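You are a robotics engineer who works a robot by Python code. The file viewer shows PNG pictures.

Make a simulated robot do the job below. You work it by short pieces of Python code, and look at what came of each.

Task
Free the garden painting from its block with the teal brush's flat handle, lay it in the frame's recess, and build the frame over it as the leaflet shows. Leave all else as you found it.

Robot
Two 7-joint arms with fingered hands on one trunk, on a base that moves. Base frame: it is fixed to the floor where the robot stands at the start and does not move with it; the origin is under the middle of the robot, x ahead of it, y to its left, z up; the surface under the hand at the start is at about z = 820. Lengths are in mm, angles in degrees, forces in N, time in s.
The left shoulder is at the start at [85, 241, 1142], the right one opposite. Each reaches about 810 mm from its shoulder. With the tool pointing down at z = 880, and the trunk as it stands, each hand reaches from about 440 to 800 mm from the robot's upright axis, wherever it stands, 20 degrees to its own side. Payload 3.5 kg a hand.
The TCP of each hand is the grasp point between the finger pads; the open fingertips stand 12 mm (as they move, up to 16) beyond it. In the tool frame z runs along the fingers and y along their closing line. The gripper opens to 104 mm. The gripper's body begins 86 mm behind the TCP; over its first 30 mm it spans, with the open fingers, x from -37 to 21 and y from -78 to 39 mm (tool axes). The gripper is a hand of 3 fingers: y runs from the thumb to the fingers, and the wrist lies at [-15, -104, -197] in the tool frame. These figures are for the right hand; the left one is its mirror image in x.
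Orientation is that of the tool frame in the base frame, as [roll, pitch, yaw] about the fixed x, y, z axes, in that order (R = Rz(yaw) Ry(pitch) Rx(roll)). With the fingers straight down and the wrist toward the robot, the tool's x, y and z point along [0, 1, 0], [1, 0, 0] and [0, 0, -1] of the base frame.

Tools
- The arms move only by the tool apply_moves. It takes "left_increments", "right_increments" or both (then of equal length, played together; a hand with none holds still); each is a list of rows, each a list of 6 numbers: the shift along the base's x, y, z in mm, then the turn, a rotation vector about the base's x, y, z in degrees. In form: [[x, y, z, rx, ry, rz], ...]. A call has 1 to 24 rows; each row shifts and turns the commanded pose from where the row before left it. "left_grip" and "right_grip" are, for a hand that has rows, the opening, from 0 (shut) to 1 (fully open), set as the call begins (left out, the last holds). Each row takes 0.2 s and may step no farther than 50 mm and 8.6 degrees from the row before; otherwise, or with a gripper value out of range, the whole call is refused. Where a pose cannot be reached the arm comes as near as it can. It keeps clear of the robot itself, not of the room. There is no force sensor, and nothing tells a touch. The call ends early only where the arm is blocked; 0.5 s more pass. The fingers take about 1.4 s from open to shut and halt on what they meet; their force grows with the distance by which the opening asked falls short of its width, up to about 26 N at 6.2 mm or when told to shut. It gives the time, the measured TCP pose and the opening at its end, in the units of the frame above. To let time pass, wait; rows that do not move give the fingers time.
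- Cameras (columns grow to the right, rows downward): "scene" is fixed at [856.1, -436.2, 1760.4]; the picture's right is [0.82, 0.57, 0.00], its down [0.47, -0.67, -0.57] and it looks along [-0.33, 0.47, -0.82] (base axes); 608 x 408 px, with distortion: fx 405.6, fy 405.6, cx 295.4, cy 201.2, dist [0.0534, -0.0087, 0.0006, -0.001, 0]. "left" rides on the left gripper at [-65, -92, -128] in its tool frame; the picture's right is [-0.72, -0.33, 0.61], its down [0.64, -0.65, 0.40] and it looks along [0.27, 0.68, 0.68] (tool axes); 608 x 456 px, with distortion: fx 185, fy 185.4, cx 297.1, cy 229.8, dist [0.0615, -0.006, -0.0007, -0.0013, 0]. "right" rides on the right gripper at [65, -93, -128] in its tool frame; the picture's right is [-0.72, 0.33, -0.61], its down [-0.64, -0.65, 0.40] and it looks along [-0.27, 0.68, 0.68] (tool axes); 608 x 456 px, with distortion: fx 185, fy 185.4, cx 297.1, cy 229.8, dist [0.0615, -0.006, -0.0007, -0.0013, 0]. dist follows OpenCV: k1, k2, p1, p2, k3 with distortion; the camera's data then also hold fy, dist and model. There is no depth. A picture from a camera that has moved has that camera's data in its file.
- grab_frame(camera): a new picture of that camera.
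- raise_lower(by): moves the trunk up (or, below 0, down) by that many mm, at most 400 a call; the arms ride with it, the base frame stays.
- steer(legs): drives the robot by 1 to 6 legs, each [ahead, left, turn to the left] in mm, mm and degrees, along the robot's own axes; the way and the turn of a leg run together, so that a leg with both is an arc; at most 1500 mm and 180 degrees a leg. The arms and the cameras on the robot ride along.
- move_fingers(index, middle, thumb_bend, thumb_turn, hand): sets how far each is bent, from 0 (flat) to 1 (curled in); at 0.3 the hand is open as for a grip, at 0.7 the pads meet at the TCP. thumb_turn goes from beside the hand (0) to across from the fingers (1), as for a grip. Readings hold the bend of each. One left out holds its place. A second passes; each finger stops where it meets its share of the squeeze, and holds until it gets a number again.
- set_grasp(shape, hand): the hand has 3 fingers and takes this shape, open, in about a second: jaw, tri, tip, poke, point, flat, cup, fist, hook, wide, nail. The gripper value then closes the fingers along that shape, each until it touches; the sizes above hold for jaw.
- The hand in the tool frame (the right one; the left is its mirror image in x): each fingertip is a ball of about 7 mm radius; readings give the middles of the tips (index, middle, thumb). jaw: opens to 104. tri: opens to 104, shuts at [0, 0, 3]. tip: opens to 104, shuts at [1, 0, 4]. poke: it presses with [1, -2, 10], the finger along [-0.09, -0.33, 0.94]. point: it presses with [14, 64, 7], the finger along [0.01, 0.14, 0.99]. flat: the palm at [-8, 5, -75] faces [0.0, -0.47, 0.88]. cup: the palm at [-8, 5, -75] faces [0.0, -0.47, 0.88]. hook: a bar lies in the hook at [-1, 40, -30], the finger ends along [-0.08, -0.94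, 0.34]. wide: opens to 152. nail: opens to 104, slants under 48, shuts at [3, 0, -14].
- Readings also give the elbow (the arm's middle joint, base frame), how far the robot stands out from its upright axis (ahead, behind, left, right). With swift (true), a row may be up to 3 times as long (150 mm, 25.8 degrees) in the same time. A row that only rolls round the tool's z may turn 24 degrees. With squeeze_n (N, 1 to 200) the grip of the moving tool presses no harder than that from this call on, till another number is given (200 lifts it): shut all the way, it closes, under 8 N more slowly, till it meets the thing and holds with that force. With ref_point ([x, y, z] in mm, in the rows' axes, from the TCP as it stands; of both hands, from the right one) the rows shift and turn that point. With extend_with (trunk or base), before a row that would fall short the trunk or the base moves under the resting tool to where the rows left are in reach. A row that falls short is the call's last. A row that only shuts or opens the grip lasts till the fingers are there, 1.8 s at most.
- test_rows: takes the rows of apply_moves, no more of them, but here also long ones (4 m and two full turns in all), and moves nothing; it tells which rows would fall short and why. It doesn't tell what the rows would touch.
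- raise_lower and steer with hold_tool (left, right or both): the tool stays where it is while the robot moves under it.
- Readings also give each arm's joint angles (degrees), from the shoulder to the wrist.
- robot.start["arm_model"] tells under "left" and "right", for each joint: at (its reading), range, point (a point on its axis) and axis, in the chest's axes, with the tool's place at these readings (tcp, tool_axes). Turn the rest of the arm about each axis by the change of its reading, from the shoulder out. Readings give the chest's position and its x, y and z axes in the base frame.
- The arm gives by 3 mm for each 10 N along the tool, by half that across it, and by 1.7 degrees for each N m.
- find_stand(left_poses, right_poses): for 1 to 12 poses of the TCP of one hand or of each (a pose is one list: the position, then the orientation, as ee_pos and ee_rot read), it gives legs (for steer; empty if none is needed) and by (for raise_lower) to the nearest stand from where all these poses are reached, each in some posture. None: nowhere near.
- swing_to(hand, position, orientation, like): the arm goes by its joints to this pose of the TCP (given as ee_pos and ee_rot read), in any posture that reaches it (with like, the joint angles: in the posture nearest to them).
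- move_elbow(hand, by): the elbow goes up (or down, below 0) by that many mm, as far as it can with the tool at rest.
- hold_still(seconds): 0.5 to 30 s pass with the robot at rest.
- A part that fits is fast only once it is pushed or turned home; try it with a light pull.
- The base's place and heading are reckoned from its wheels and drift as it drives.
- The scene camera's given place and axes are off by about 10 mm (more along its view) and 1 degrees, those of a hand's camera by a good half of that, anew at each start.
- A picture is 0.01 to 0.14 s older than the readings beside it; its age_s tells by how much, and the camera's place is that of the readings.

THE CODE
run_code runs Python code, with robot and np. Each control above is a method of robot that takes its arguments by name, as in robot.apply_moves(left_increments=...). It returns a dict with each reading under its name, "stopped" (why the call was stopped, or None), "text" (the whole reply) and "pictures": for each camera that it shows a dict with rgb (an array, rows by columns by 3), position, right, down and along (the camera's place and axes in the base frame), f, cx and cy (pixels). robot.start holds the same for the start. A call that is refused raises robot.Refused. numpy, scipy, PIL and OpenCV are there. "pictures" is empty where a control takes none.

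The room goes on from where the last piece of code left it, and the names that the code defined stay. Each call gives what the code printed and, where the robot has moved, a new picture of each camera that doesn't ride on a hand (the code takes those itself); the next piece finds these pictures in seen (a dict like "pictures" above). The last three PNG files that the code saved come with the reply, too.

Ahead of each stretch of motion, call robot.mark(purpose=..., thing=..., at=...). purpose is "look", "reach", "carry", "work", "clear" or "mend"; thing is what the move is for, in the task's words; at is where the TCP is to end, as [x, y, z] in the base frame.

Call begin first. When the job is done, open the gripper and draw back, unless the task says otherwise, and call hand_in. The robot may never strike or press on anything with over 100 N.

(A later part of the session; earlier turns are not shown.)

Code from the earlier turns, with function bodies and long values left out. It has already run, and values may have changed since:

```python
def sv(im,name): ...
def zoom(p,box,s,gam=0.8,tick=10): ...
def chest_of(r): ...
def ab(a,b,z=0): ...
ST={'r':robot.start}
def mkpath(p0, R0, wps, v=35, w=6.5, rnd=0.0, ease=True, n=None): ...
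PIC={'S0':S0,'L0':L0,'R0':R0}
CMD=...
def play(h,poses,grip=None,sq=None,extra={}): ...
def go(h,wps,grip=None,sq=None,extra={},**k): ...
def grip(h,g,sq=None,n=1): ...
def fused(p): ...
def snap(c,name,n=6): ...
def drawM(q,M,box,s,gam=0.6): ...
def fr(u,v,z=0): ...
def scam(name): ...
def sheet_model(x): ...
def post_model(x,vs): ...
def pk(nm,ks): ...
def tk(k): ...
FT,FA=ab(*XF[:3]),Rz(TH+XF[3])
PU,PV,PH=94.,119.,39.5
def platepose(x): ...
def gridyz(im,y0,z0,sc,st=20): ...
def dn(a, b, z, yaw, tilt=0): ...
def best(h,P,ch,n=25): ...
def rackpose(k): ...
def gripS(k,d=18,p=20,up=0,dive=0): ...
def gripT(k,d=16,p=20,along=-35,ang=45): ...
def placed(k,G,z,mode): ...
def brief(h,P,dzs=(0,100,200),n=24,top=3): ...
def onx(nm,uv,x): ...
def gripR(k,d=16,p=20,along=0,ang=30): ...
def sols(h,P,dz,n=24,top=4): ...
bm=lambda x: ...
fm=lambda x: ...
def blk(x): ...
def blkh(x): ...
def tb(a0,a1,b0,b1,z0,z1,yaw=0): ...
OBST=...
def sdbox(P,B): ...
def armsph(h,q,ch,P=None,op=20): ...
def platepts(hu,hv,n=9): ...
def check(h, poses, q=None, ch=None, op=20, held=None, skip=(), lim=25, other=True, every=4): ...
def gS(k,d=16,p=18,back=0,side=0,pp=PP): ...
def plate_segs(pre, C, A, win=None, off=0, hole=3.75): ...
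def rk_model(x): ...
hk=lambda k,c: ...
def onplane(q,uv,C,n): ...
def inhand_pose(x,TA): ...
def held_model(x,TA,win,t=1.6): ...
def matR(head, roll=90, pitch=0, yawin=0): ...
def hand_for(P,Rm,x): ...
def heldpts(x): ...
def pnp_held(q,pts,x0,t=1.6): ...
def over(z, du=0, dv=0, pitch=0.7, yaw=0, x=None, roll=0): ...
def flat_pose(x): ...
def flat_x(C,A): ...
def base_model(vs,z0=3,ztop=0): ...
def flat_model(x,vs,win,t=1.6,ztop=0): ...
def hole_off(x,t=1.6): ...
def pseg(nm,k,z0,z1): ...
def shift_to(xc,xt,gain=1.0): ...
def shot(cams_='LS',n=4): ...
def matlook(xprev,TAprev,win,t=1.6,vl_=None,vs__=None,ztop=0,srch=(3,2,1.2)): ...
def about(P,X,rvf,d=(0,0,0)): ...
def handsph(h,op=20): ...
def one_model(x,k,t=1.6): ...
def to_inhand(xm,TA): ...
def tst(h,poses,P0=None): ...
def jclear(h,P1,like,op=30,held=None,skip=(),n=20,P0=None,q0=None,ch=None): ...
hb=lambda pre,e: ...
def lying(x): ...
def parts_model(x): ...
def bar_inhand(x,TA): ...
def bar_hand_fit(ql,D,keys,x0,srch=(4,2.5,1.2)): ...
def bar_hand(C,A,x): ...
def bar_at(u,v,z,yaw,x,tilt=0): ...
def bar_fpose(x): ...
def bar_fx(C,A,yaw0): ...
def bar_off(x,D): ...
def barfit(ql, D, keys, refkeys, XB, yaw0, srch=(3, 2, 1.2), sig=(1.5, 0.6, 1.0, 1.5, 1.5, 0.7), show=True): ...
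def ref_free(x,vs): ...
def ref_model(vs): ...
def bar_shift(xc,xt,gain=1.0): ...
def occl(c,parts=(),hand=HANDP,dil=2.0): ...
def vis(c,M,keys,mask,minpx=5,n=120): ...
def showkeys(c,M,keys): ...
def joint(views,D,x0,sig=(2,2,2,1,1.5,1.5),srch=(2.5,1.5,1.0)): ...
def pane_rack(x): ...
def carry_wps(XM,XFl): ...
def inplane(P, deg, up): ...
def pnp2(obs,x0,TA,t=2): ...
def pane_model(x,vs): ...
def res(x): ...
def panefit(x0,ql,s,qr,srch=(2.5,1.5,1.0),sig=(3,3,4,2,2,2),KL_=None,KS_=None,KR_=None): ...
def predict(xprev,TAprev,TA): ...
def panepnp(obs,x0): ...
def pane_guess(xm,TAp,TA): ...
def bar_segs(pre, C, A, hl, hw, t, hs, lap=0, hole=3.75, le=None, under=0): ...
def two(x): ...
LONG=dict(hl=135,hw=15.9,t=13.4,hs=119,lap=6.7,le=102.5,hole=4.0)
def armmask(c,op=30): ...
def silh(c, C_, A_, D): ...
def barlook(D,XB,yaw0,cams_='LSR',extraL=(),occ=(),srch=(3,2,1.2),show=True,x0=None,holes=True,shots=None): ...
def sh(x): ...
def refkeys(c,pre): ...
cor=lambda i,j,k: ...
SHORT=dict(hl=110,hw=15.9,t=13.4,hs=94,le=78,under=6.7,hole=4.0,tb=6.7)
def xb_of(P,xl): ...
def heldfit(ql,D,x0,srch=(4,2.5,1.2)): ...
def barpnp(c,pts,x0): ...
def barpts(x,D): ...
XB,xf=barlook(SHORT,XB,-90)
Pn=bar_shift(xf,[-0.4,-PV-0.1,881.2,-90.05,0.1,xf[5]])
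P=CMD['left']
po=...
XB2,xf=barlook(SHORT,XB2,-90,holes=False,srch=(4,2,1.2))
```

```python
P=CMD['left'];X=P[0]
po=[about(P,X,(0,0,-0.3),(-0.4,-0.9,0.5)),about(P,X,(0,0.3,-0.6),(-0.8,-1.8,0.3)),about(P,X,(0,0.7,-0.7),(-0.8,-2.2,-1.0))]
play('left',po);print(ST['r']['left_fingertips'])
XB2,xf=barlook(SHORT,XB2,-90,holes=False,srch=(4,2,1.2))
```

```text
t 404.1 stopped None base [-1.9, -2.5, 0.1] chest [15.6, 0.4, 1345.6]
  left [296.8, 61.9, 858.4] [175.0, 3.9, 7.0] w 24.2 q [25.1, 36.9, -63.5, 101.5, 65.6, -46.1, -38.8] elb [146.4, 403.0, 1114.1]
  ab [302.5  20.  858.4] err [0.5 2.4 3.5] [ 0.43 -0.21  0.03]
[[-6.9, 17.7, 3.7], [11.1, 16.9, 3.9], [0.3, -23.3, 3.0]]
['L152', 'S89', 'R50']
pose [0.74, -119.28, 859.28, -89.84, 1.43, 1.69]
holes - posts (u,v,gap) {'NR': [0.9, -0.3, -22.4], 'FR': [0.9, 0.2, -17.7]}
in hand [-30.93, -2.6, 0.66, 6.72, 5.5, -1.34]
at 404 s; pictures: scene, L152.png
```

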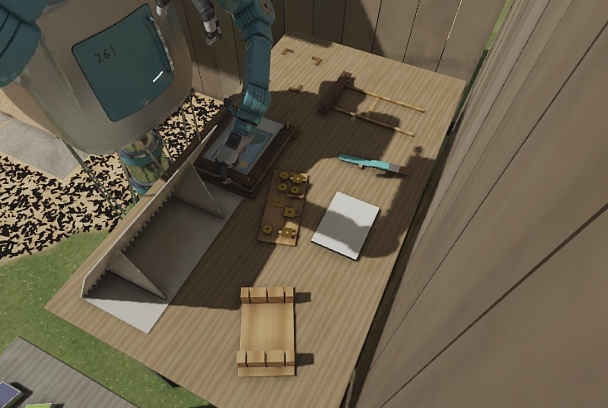

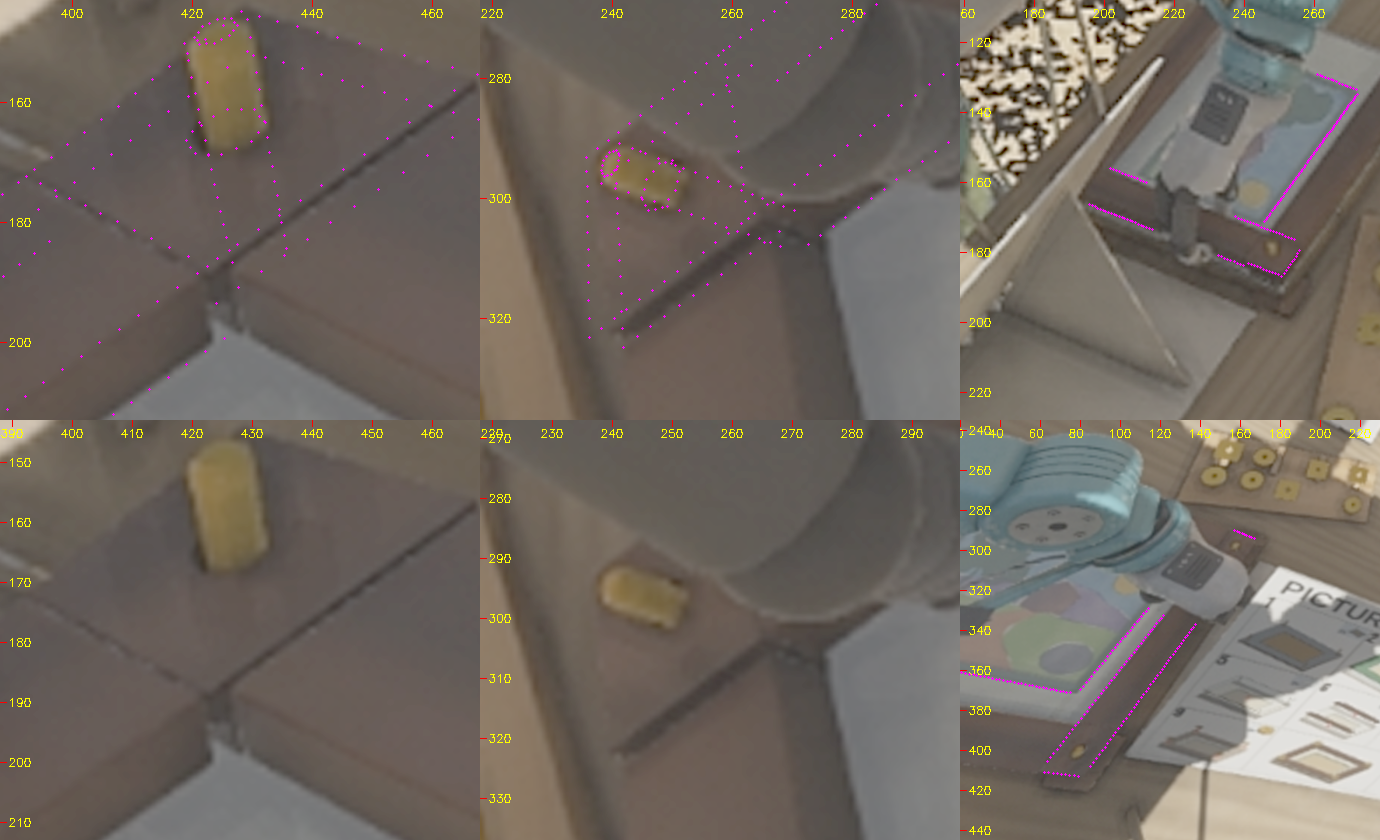

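```python
P=CMD['left'];X=P[0]
po=[about(P,X,(0,0,0),d) for d in [(-0.3,0.3,2.5),(-1.2,0.3,4.5),(-2.2,0.2,4.5),(-2.3,0.2,2.5),(-2.3,0.3,0.3)]]
play('left',po);print(ST['r']['left_fingertips'])
XB2,xf=barlook(SHORT,XB2,-90,holes=False,srch=(4,2,1.2))
```

```text
t 405.4 stopped None base [-1.9, -2.5, 0.1] chest [15.4, 0.5, 1345.6]
  left [294.8, 60.8, 857.8] [174.9, 3.9, 7.0] w 24.1 q [24.9, 36.9, -63.5, 101.9, 65.2, -46.0, -38.4] elb [147.4, 399.1, 1115.1]
  ab [300.4  19.2 857.8] err [0.7 1.3 2.6] [ 0.33 -0.21  0.04]
[[-6.9, 17.7, 3.7], [11.1, 16.9, 3.9], [0.3, -23.3, 3.0]]
['L153', 'S90', 'R51']
pose [-1.15, -119.45, 859.08, -89.87, 1.42, 1.54]
holes - posts (u,v,gap) {'NR': [-1.0, -0.5, -22.5], 'FR': [-1.0, -0.1, -17.9]}
in hand [-30.96, -2.6, 0.93, 6.65, 5.4, -1.26]
at 405 s; pictures: scene, L153.png
```

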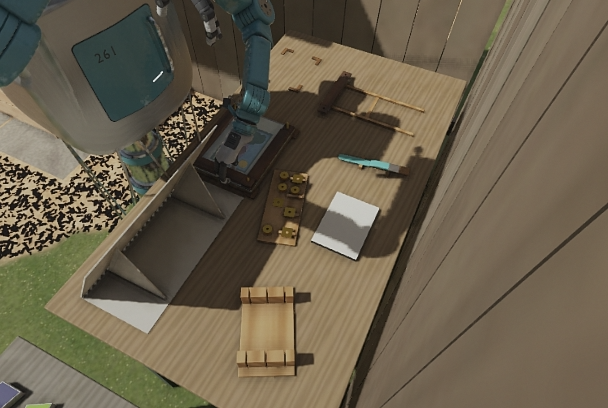

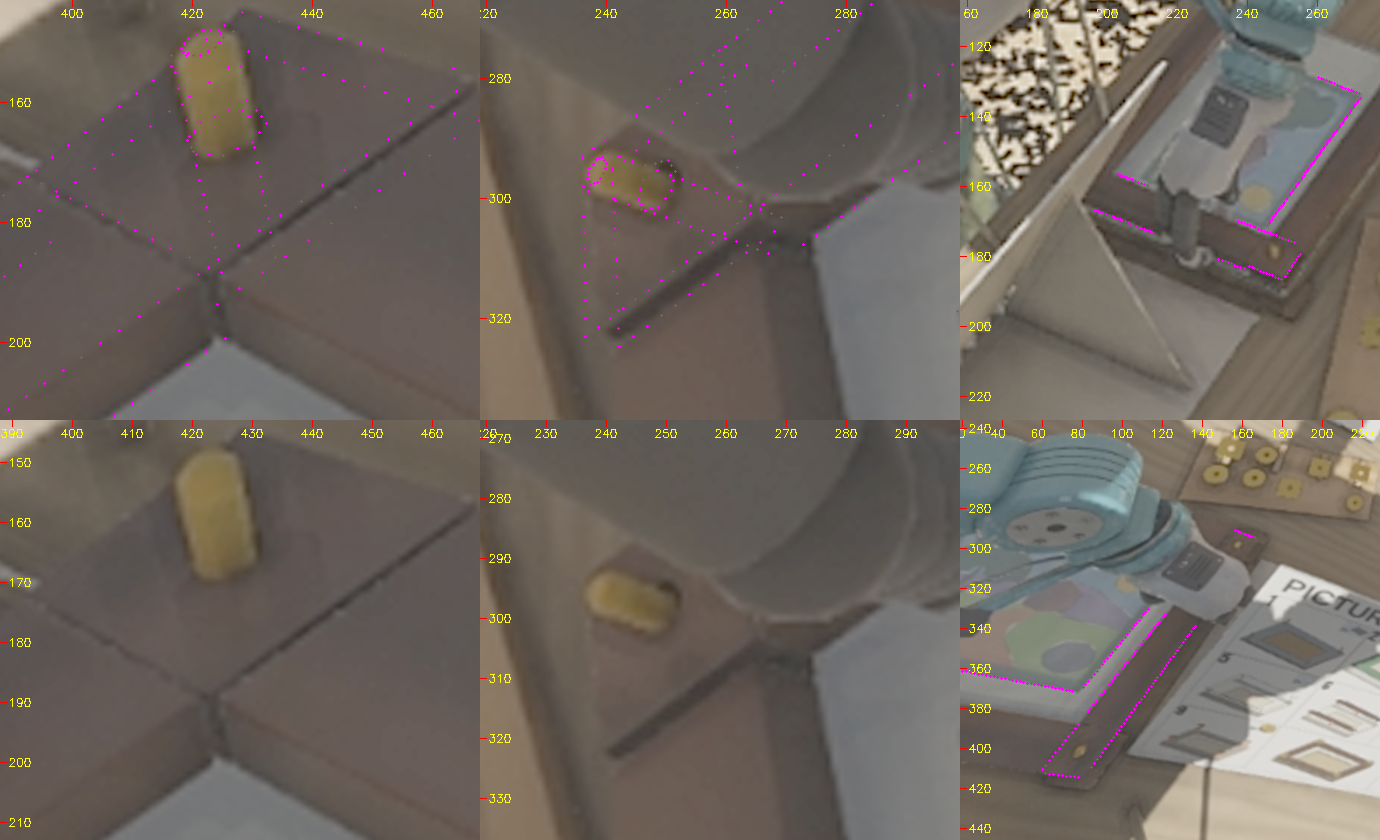

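```python
P=CMD['left'];X=P[0]
po=[about(P,X,(0,0,y),d) for y,d in [(0,(0.2,0,2.5)),(-0.3,(0.7,-0.4,4.5)),(-0.7,(1.0,-0.9,4.8)),(-0.8,(1.0,-1.0,4.5))]]
play('left',po);print(ST['r']['left_fingertips'])
XB2,xf=barlook(SHORT,XB2,-90,holes=False,srch=(4,2,1.2))
```

```text
t 406.3 stopped None base [-1.9, -2.5, 0.1] chest [16.0, 0.2, 1345.5]
  left [295.1, 61.3, 860.4] [174.8, 4.4, 6.5] w 23.9 q [25.3, 37.1, -63.5, 102.0, 66.4, -46.6, -39.0] elb [147.6, 401.2, 1113.7]
  ab [300.8  19.6 860.4] err [0.  2.8 0.7] [0.24 0.29 0.34]
[[-6.9, 17.7, 3.7], [11.7, 18.8, 3.1], [0.3, -23.3, 3.0]]
['L154', 'S91', 'R52']
pose [-0.97, -119.42, 862.64, -89.86, -0.34, 1.78]
holes - posts (u,v,gap) {'NR': [-1.0, -0.4, -16.1], 'FR': [-1.0, 0.0, -17.2]}
in hand [-30.78, -2.24, 0.13, 6.87, 4.14, -1.79]
at 406 s; pictures: scene, L154.png
```

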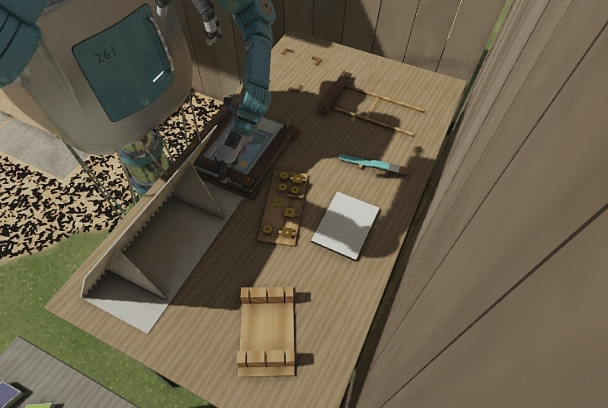

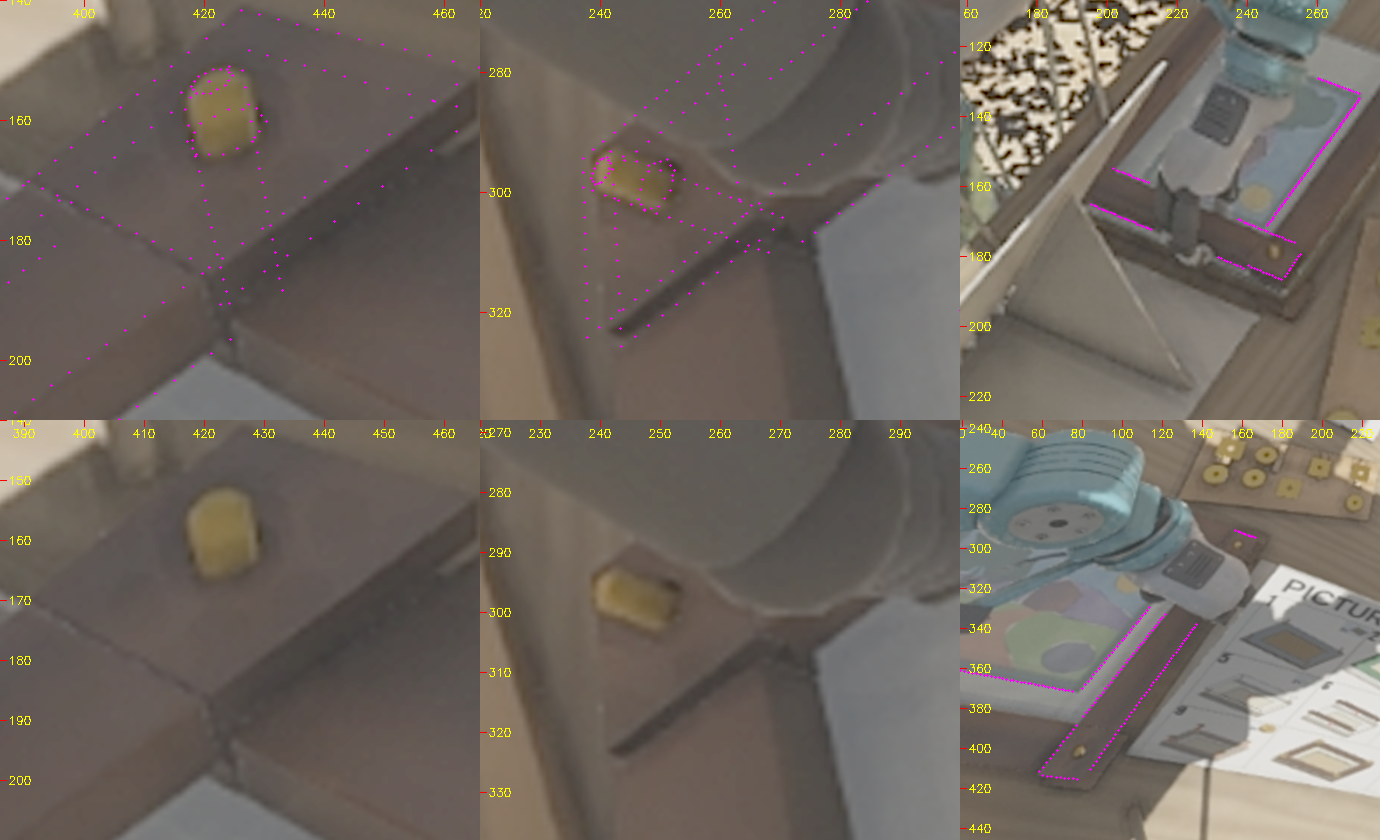

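```python
P=CMD['left'];X=P[0]
po=[about(P,X,(0,0,0),d) for d in [(0.5,0,-0.5),(1.0,-0.2,-1.2),(1.4,-0.2,-2.2),(1.7,-0.2,-3.2),(1.8,-0.2,-4.0)]]
play('left',po);print(ST['r']['left_fingertips'])
XB2,xf=barlook(SHORT,XB2,-90,holes=False,srch=(4,2,1.2))
```

```text
t 407.4 stopped None base [-1.9, -2.5, 0.1] chest [13.5, -0.1, 1346.5]
  left [294.8, 61.1, 857.1] [174.8, 4.3, 6.5] w 23.5 q [25.3, 36.8, -63.6, 101.2, 66.5, -46.4, -39.7] elb [148.5, 398.8, 1113.1]
  ab [300.4  19.5 857.1] err [-2.1  2.8  1.4] [0.24 0.19 0.34]
[[-6.9, 17.7, 3.7], [10.7, 17.4, 4.4], [0.3, -23.3, 3.0]]
['L155', 'S92', 'R53']
pose [-0.57, -119.46, 859.09, -89.83, 1.45, 1.74]
holes - posts (u,v,gap) {'NR': [-0.4, -0.5, -22.6], 'FR': [-0.4, 0.0, -17.8]}
in hand [-31.24, -2.19, 1.0, 6.86, 5.76, -1.86]
at 407 s; pictures: scene, L155.png
```

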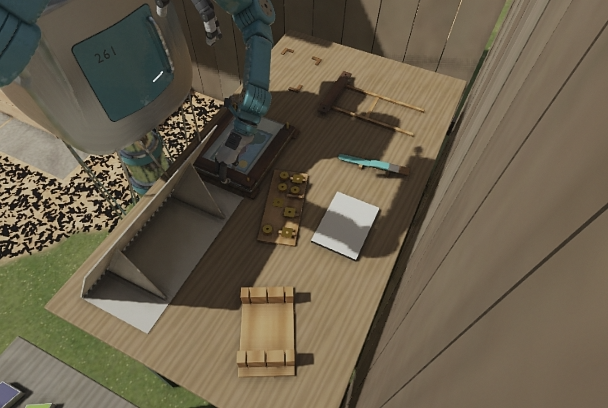

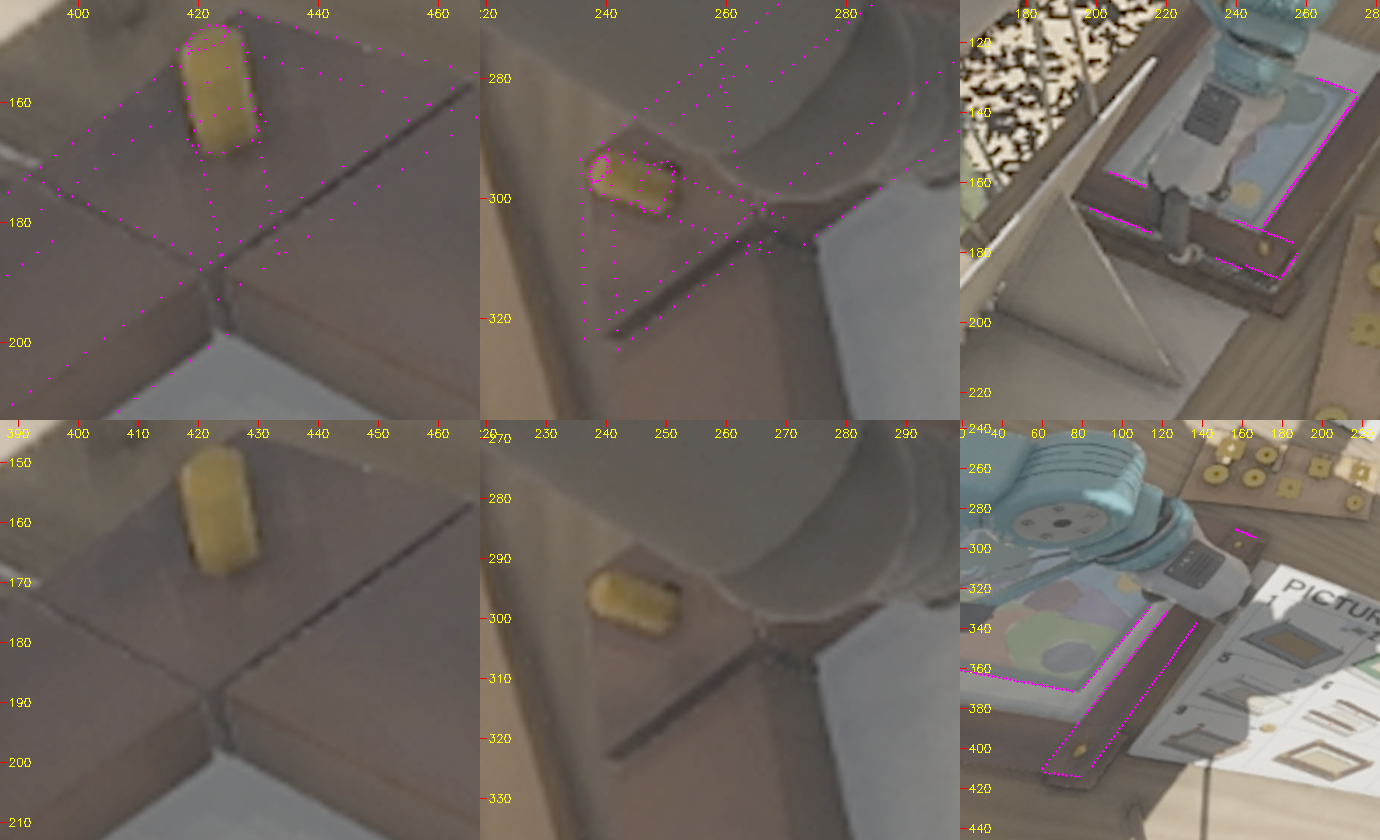

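```python
qs=[fused(PIC[n]) for n in ('L150','L152','L153','L155')]
q=snap('left','Lx1',24);qx=fused(q)
def gain(im,lo,hi): return np.clip((im.astype(float)-lo)/(hi-lo)*255,0,255).astype(np.uint8)
ims=[gain(zoom(c,(232,284,262,310),14,0.5,tick=0),50,160) for c in qs[:3]+[qx]]
sv(np.vstack([np.hstack(ims[:2]),np.hstack(ims[2:])]),'c38.png')
sv(gain(zoom(qx,(228,278,300,335),18,0.5),50,150),'c39.png')
```

```text
at 407 s; pictures: c38.png, c39.png
```

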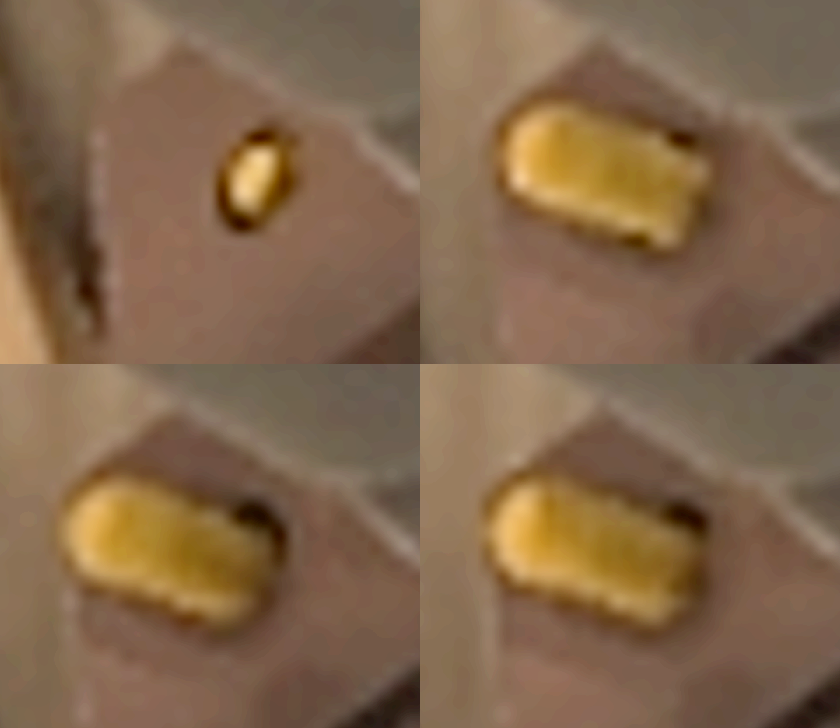

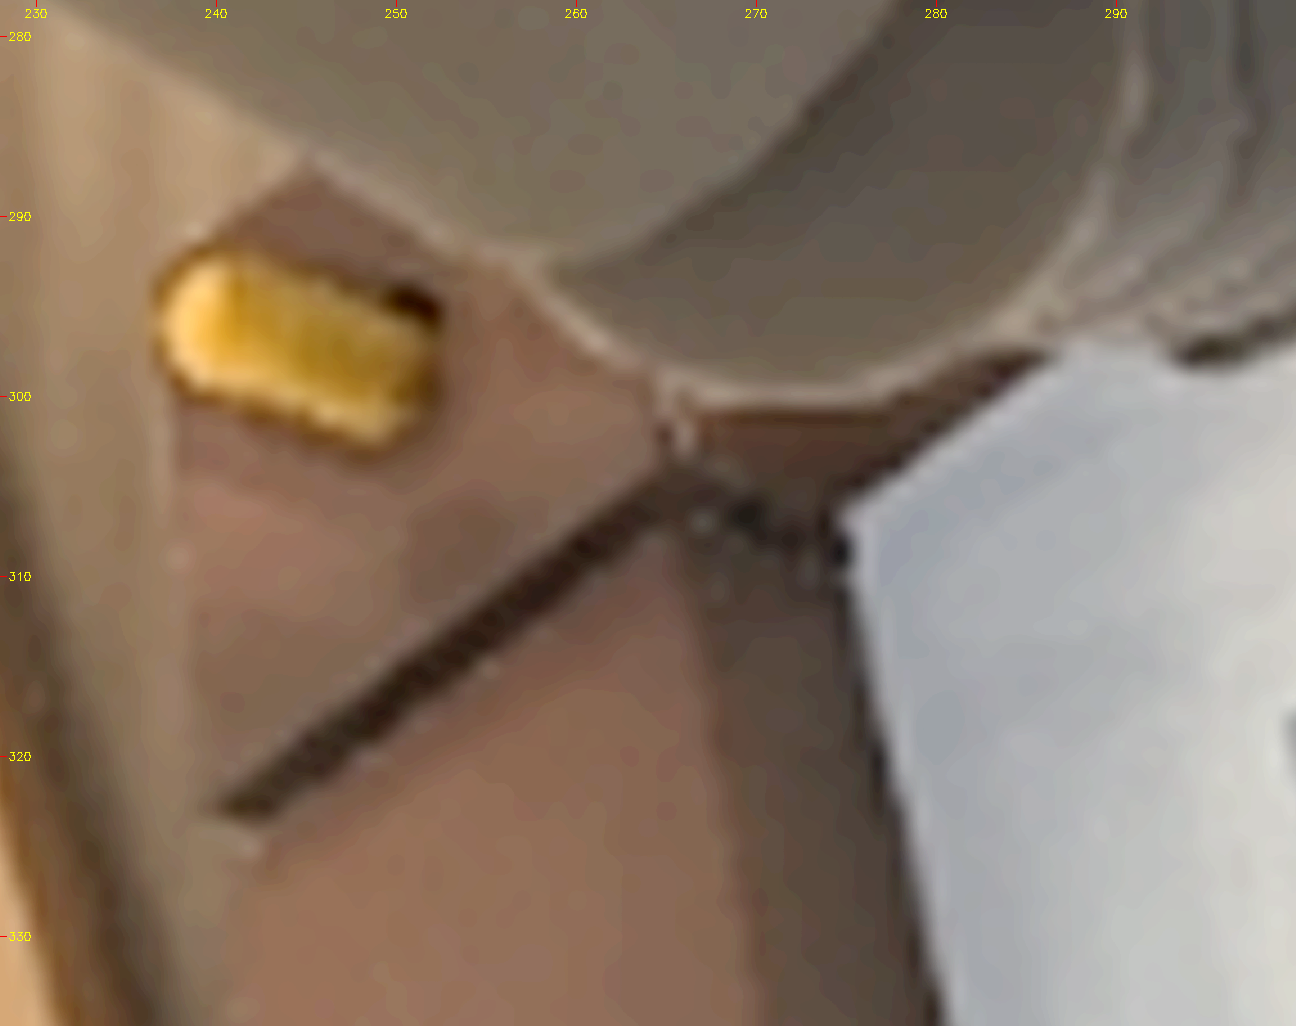

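```python
xt=xf.copy();xt[5]=-3.2;xt[0]+=0.3
xt1=xt.copy();xt1[2]+=2.0
xt2=xt.copy();xt2[2]-=1.5;xt2[4]=0.3
xt0=(xf+xt1)/2;xt0[2]=xf[2]+2
po=[bar_shift(xf,x_) for x_ in (xt0,xt1,(xt1+xt2)/2,xt2)]
check('left',po,op=26,every=0,lim=20,other=False)
C_,r_,nm=armsph('left',np.array(ST['r']['left_joint angles']),chest_of(ST['r']),po[1],26);cl=(sdbox(C_,OBST['leaflet'])-r_).min();print(cl)
if cl>6:
    play('left',po);print(ST['r']['left_fingertips'])
    XB2,xf=barlook(SHORT,XB2,-90,holes=False,srch=(4,2,1.2))
```

```text
clearances {'frame': (-2.1, 3, 'h2')}
29.92704339928423
t 408.7 stopped None base [-1.9, -2.5, 0.1] chest [13.3, 0.1, 1346.5]
  left [298.4, 62.0, 858.3] [170.0, 5.1, 6.0] w 21.9 q [24.3, 37.7, -62.3, 98.7, 75.8, -43.0, -48.7] elb [141.5, 403.9, 1113.4]
  ab [304.1  19.9 858.3] err [1.4 3.5 4.1] [0.44 0.07 0.3 ]
[[-7.2, 13.8, 4.1], [10.3, 14.1, 2.9], [-0.7, -20.4, 2.1]]
['L156', 'S93', 'R54']
pose [0.51, -119.47, 859.37, -89.81, 1.15, -3.5]
holes - posts (u,v,gap) {'NR': [0.7, -1.2, -21.8], 'FR': [0.6, -0.6, -18.0]}
in hand [-32.44, -1.42, 1.5, 6.41, 6.54, -1.84]
at 409 s; pictures: scene, L156.png
```

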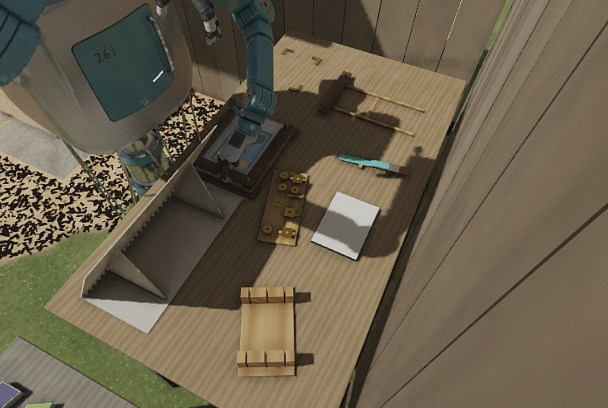

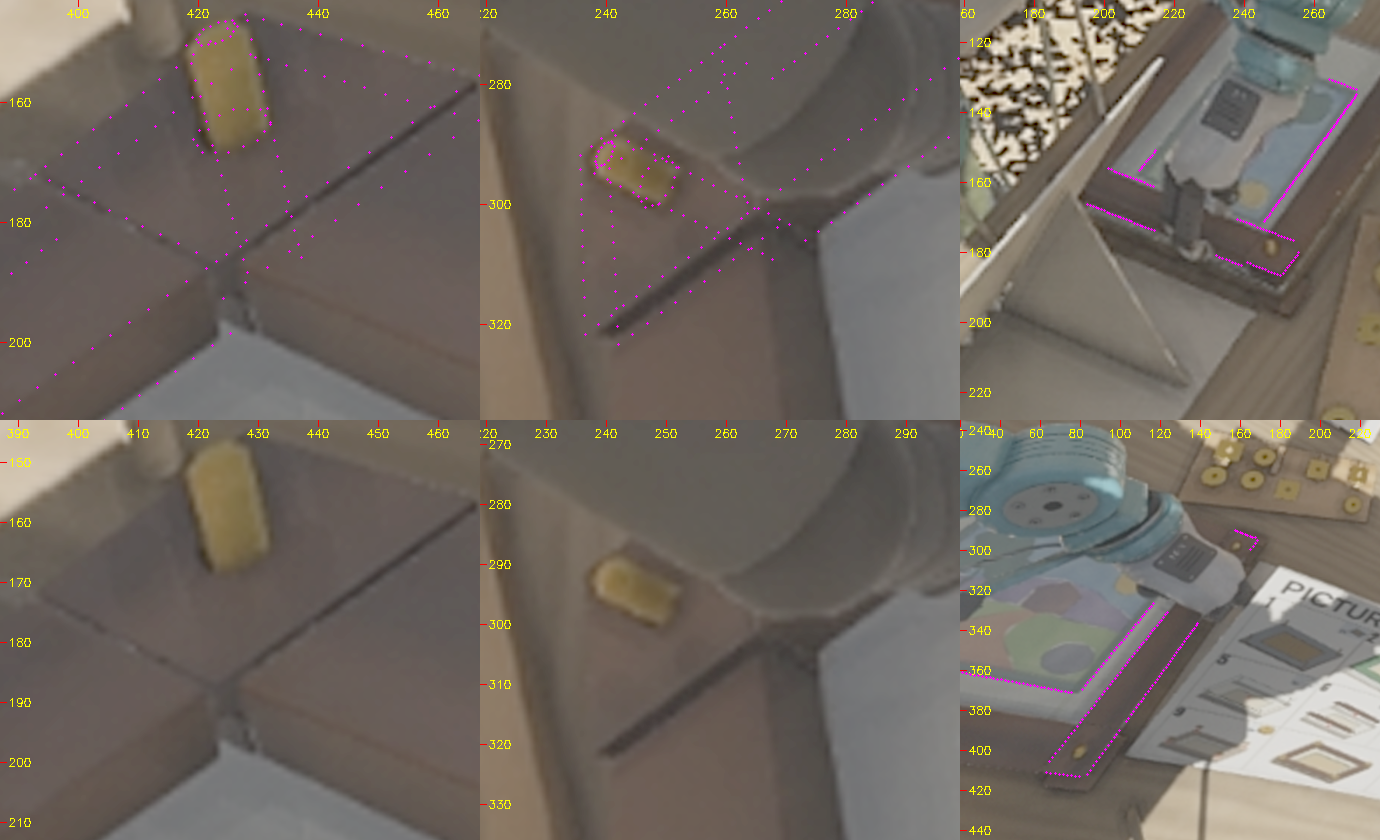

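```python
P=CMD['left'];X=P[0]
po=[about(P,X,(0,0,y),d) for y,d in [(0.2,(-0.3,0.8,1.5)),(0.6,(-0.6,2.0,2.6)),(1.0,(-0.8,3.2,2.8)),(1.2,(-0.8,4.2,2.8))]]
play('left',po);print(ST['r']['left_fingertips'])
XB2,xf=barlook(SHORT,XB2,-90,holes=False,srch=(4,2,1.2))
```

```text
t 410.0 stopped None base [-1.9, -2.5, 0.1] chest [15.3, -0.2, 1345.5]
  left [296.2, 62.8, 858.1] [169.4, 5.1, 7.0] w 20.6 q [23.3, 38.6, -61.9, 99.8, 75.4, -41.8, -48.2] elb [136.5, 409.9, 1113.6]
  ab [302.1  21.  858.1] err [0.1 0.4 1.1] [-0.16  0.09  0.15]
[[-7.2, 13.8, 4.1], [9.9, 14.7, 2.3], [0.6, -20.0, 2.5]]
['L157', 'S94', 'R55']
pose [-1.03, -119.01, 859.95, -89.92, 1.44, -4.78]
holes - posts (u,v,gap) {'NR': [-0.8, -0.7, -21.7], 'FR': [-0.9, -0.4, -17.0]}
in hand [-32.71, -1.39, 1.79, 5.76, 6.64, -0.59]
at 410 s; pictures: scene, L157.png
```

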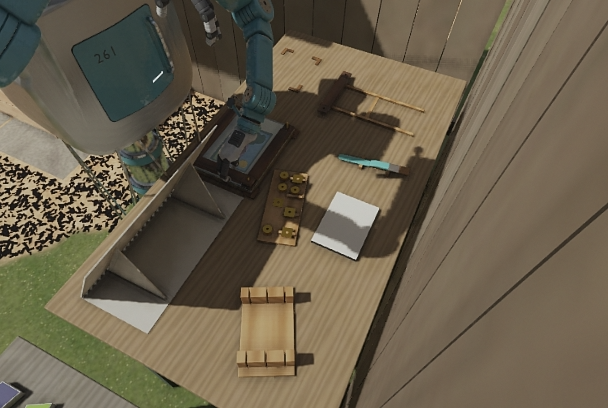

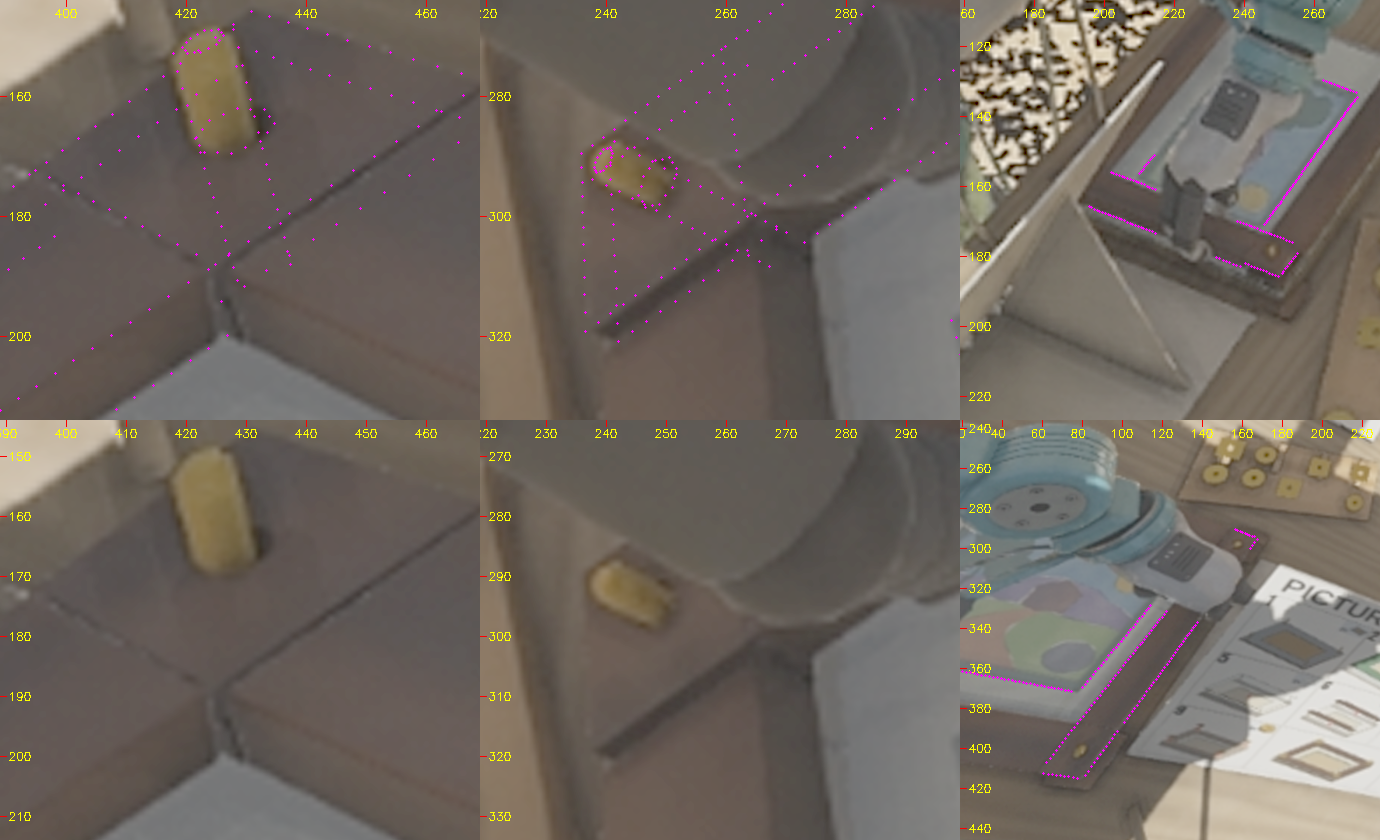

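```python
q148=fused(PIC['L148']);q149=fused(PIC['L149']);q135=fused(PIC['L135']);q144=fused(PIC['L144'])
def rails_model(x,vs): return {**bar_segs('F',*bar_fpose([PU+x[0],x[1],x[2],180,0,0]),**LONG),**bar_segs('N',*bar_fpose([-PU+x[3],x[4],x[2],180,0,0]),**LONG),**ref_model(vs)}
vs={'L':q148};M=rails_model([0.8,-0.9,855.7,-1,-0.3],vs)
M2={k:v for k,v in M.items() if k[0] in 'FNLt' and 'B' not in k}
sv(np.hstack([np.vstack([gain(drawM(q148,M2,b,9,0.5),40,160),gain(zoom(q148,b,9,0.5),40,160)]) for b in ((250,285,320,345),(405,170,475,230))]),'c40.png')
vs={'L':q135};M=rails_model([0.8,-0.9,855.7,-1,-0.3],vs);M2={k:v for k,v in M.items() if k[0] in 'FLt' and 'B' not in k}
sv(np.hstack([np.vstack([gain(drawM(q135,M2,b,10,0.5),40,160),gain(zoom(q135,b,10,0.5),40,160)]) for b in ((195,295,255,350),(375,132,455,187))]),'c41.png')
```

```text
at 410 s; pictures: c40.png, c41.png
```

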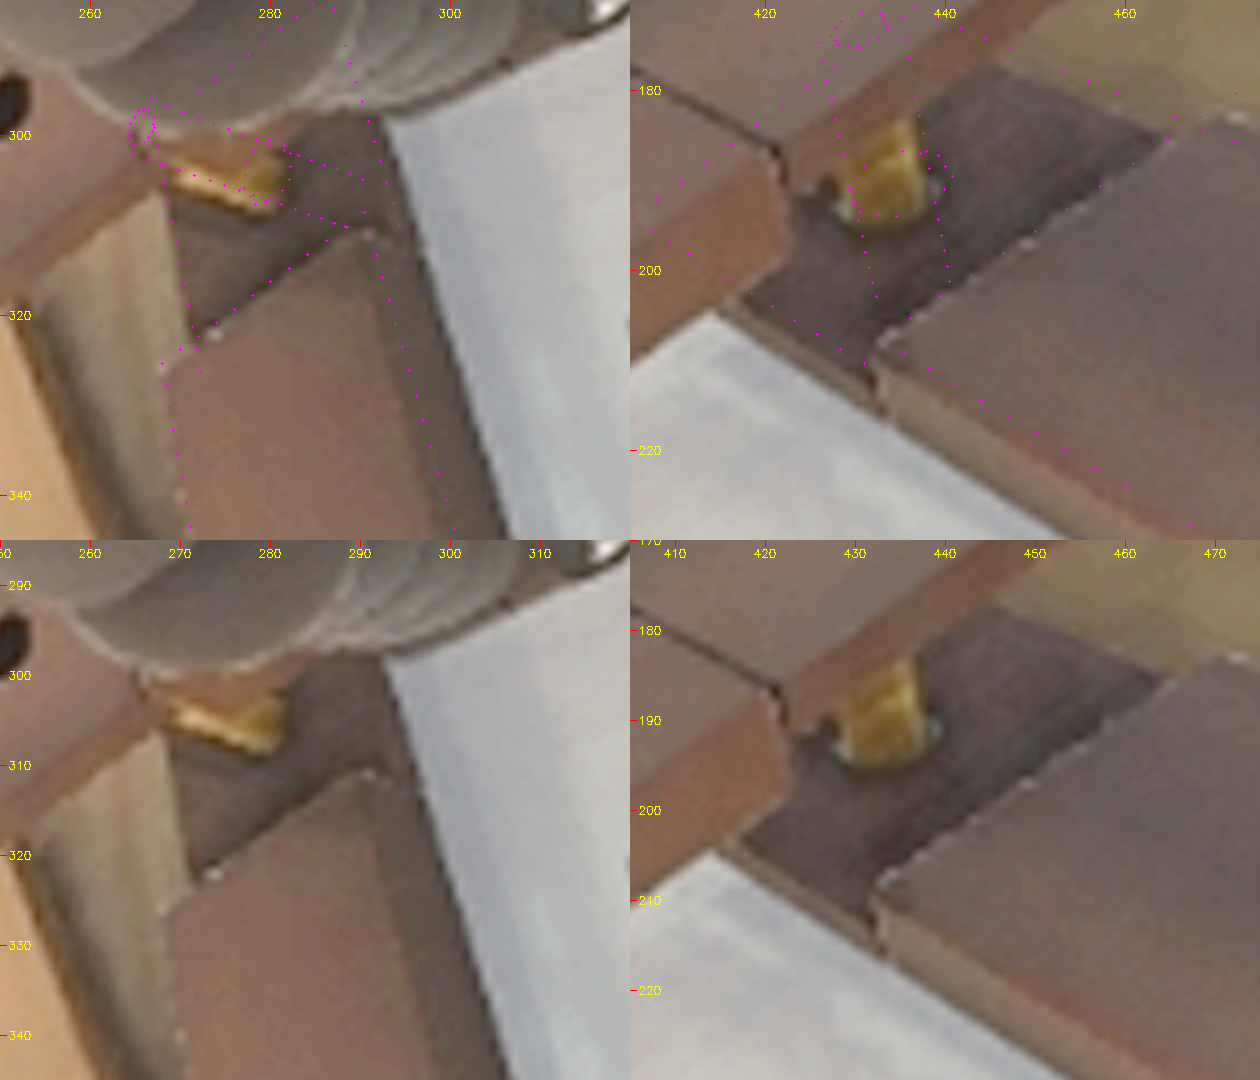

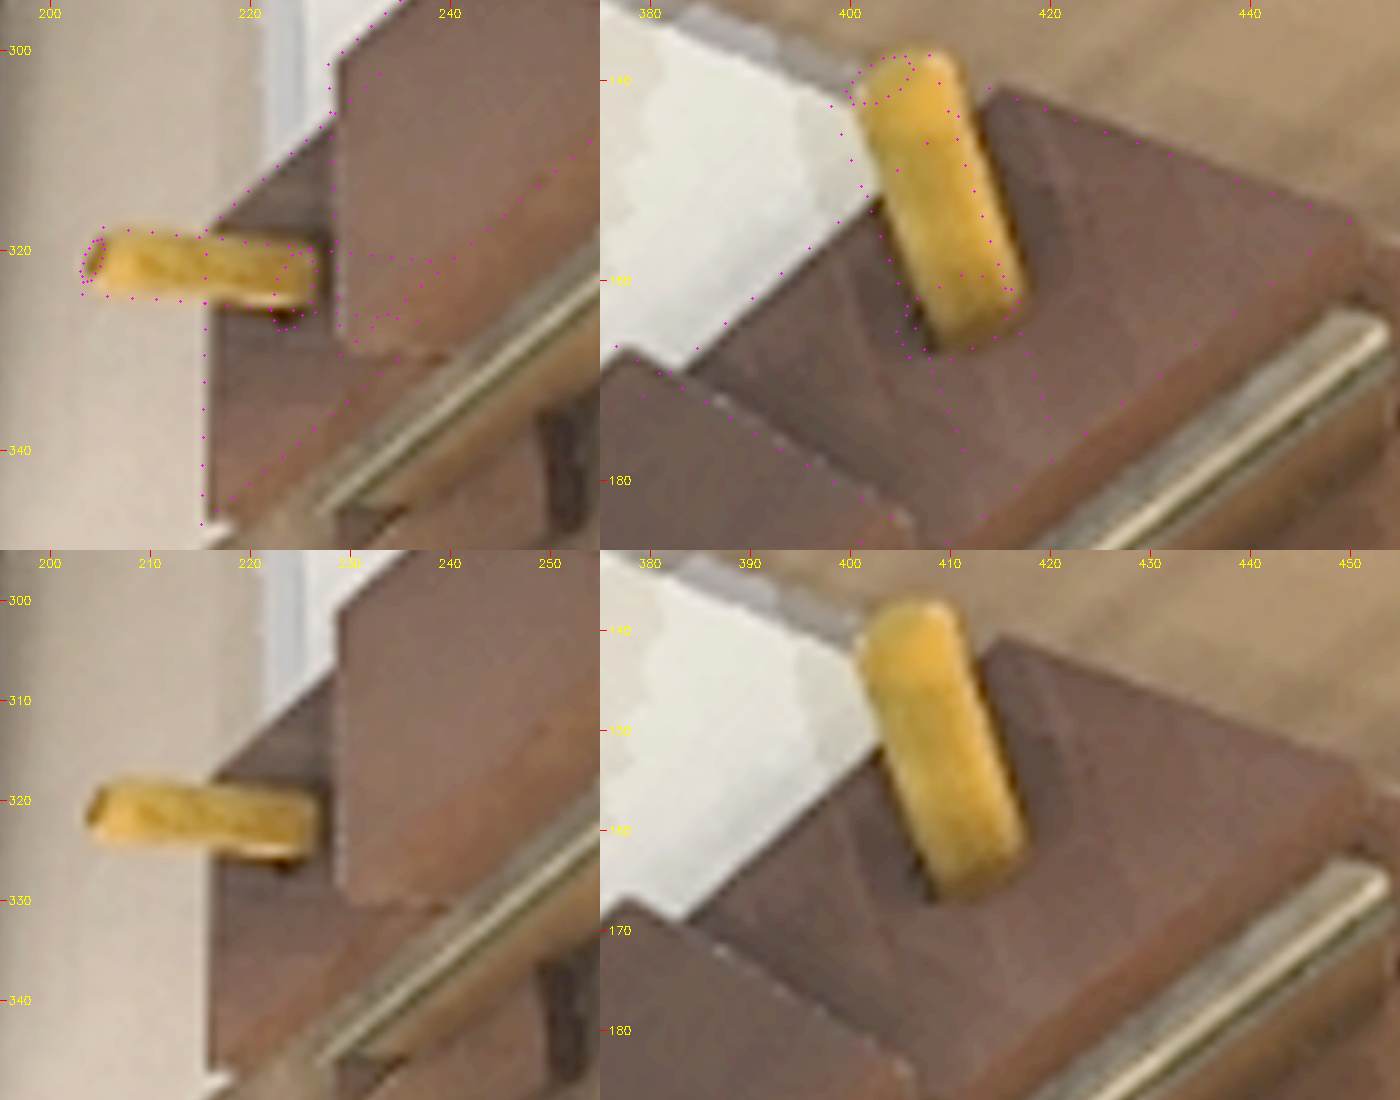

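```python
ql,s,qr=ST['cs']
sv(np.hstack([gain(zoom(fused(PIC[n]),(255,205,340,305),8,0.5),30,220) for n in ('L150','L157')]),'c42.png')
sv(np.hstack([zoom(scam(n),(205,150,255,195),14,0.5) for n in ('S87','S94')]),'c43.png')
```

```text
at 410 s; pictures: c42.png, c43.png
```

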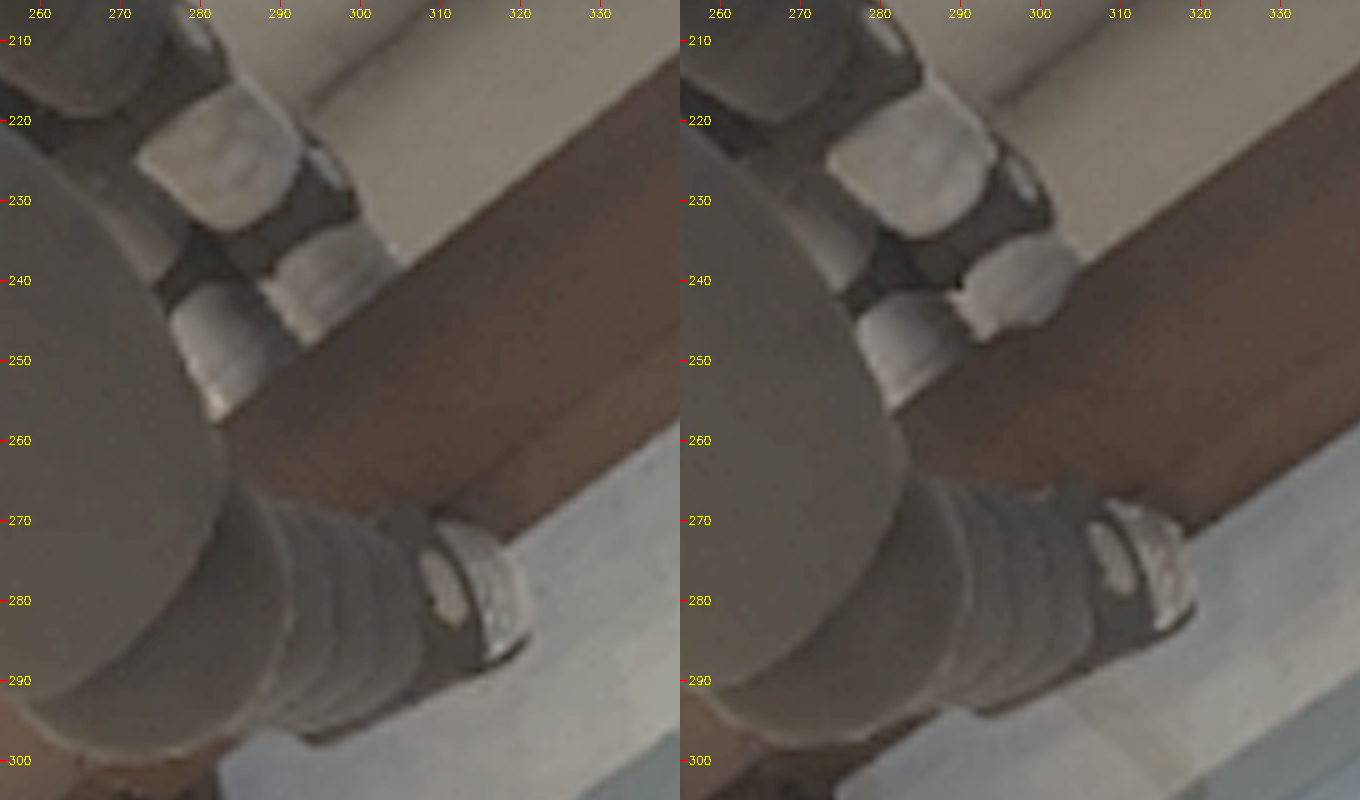

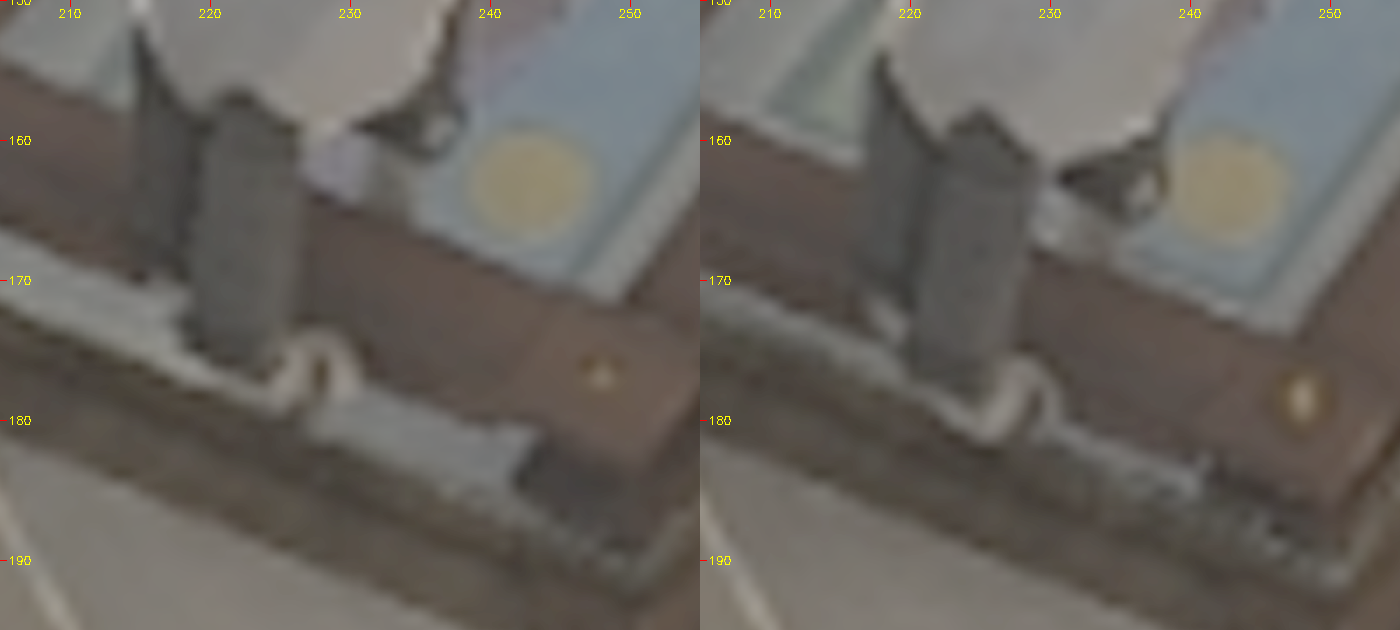

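```python
robot.mark(purpose='clear',thing='first short rail',at=[float(x) for x in fr(40,-100,75)])
grip('left',0.40)
XB2,xfr=barlook(SHORT,XB2,-90,holes=False,srch=(4,2,1.2),x0=np.array([0,-PV,859,-90,1.5,0]))
P=CMD['left']
xh1=np.array([423,496.6,840.7,0.1])
wps=[(P[0]+ab(2,3,30),P[1]),dn(325,110,915,-85),dn(385,330,915,-45),dn(422.5,495.6,884,0.1)]
po=mkpath(*P,wps,v=42,w=8,rnd=1.0);t=tst('left',po+[dn(422.5,495.6,839,0.1)]);print(len(po),t)
check('left',po+[dn(422.5,495.6,839,0.1)],op=42,every=3)
```

```text
t 411.6 stopped None base [-1.9, -2.5, 0.1] chest [14.9, -0.4, 1345.6]
  left [297.3, 61.6, 860.0] [169.5, 5.0, 6.9] w 45.2 q [23.5, 38.5, -62.0, 100.0, 75.2, -42.0, -47.7] elb [139.3, 411.3, 1114.3]
  ab [303.   19.6 860. ] err [ 1.1 -0.9  3. ] [-0.06 -0.01  0.04]
  tips [[-5.5, 28.9, 4.7], [11.1, 27.1, 4.6], [-1.0, -30.8, 3.6]] bend [0.54, 0.55, 0.51, 1.0]
['L158', 'S95', 'R56']
pose [-0.54, -119.7, 857.3, -89.42, 0.84, 1.68]
holes - posts (u,v,gap) {'NR': [-0.4, -1.5, -23.4], 'FR': [-0.5, 0.4, -20.6]}
in hand [-31.76, -2.62, 6.04, 12.12, 5.97, -1.67]
16 every row is in reach
   0 [303  23 874] [ 28  41 -67 103  76 -40 -44] 0.0
   3 [328 119 913] [ 33  59 -69 117  66 -40 -26] 0.0
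   6 [359 236 915] [ 19  74 -56 115  71 -28 -22] 0.001
   9 [388 345 912] [ 16  84 -58 106  80 -13 -16] 0.0
   12 [408 431 896] [ 15  86 -61  97  44  -7  37] 0.001
   15 [423 496 884] [ 15  84 -61  88  26  -9  67] 0.0
   16 [423 496 839] [ 12  76 -59  79  24  -7  65] 0.0
  clearances {'frame': (16.8, 0, 'h2'), 'table': (7.7, 16, 'h1'), 'rails': (-15.5, 16, 'h1')}
at 412 s; pictures: scene, L158.png
```

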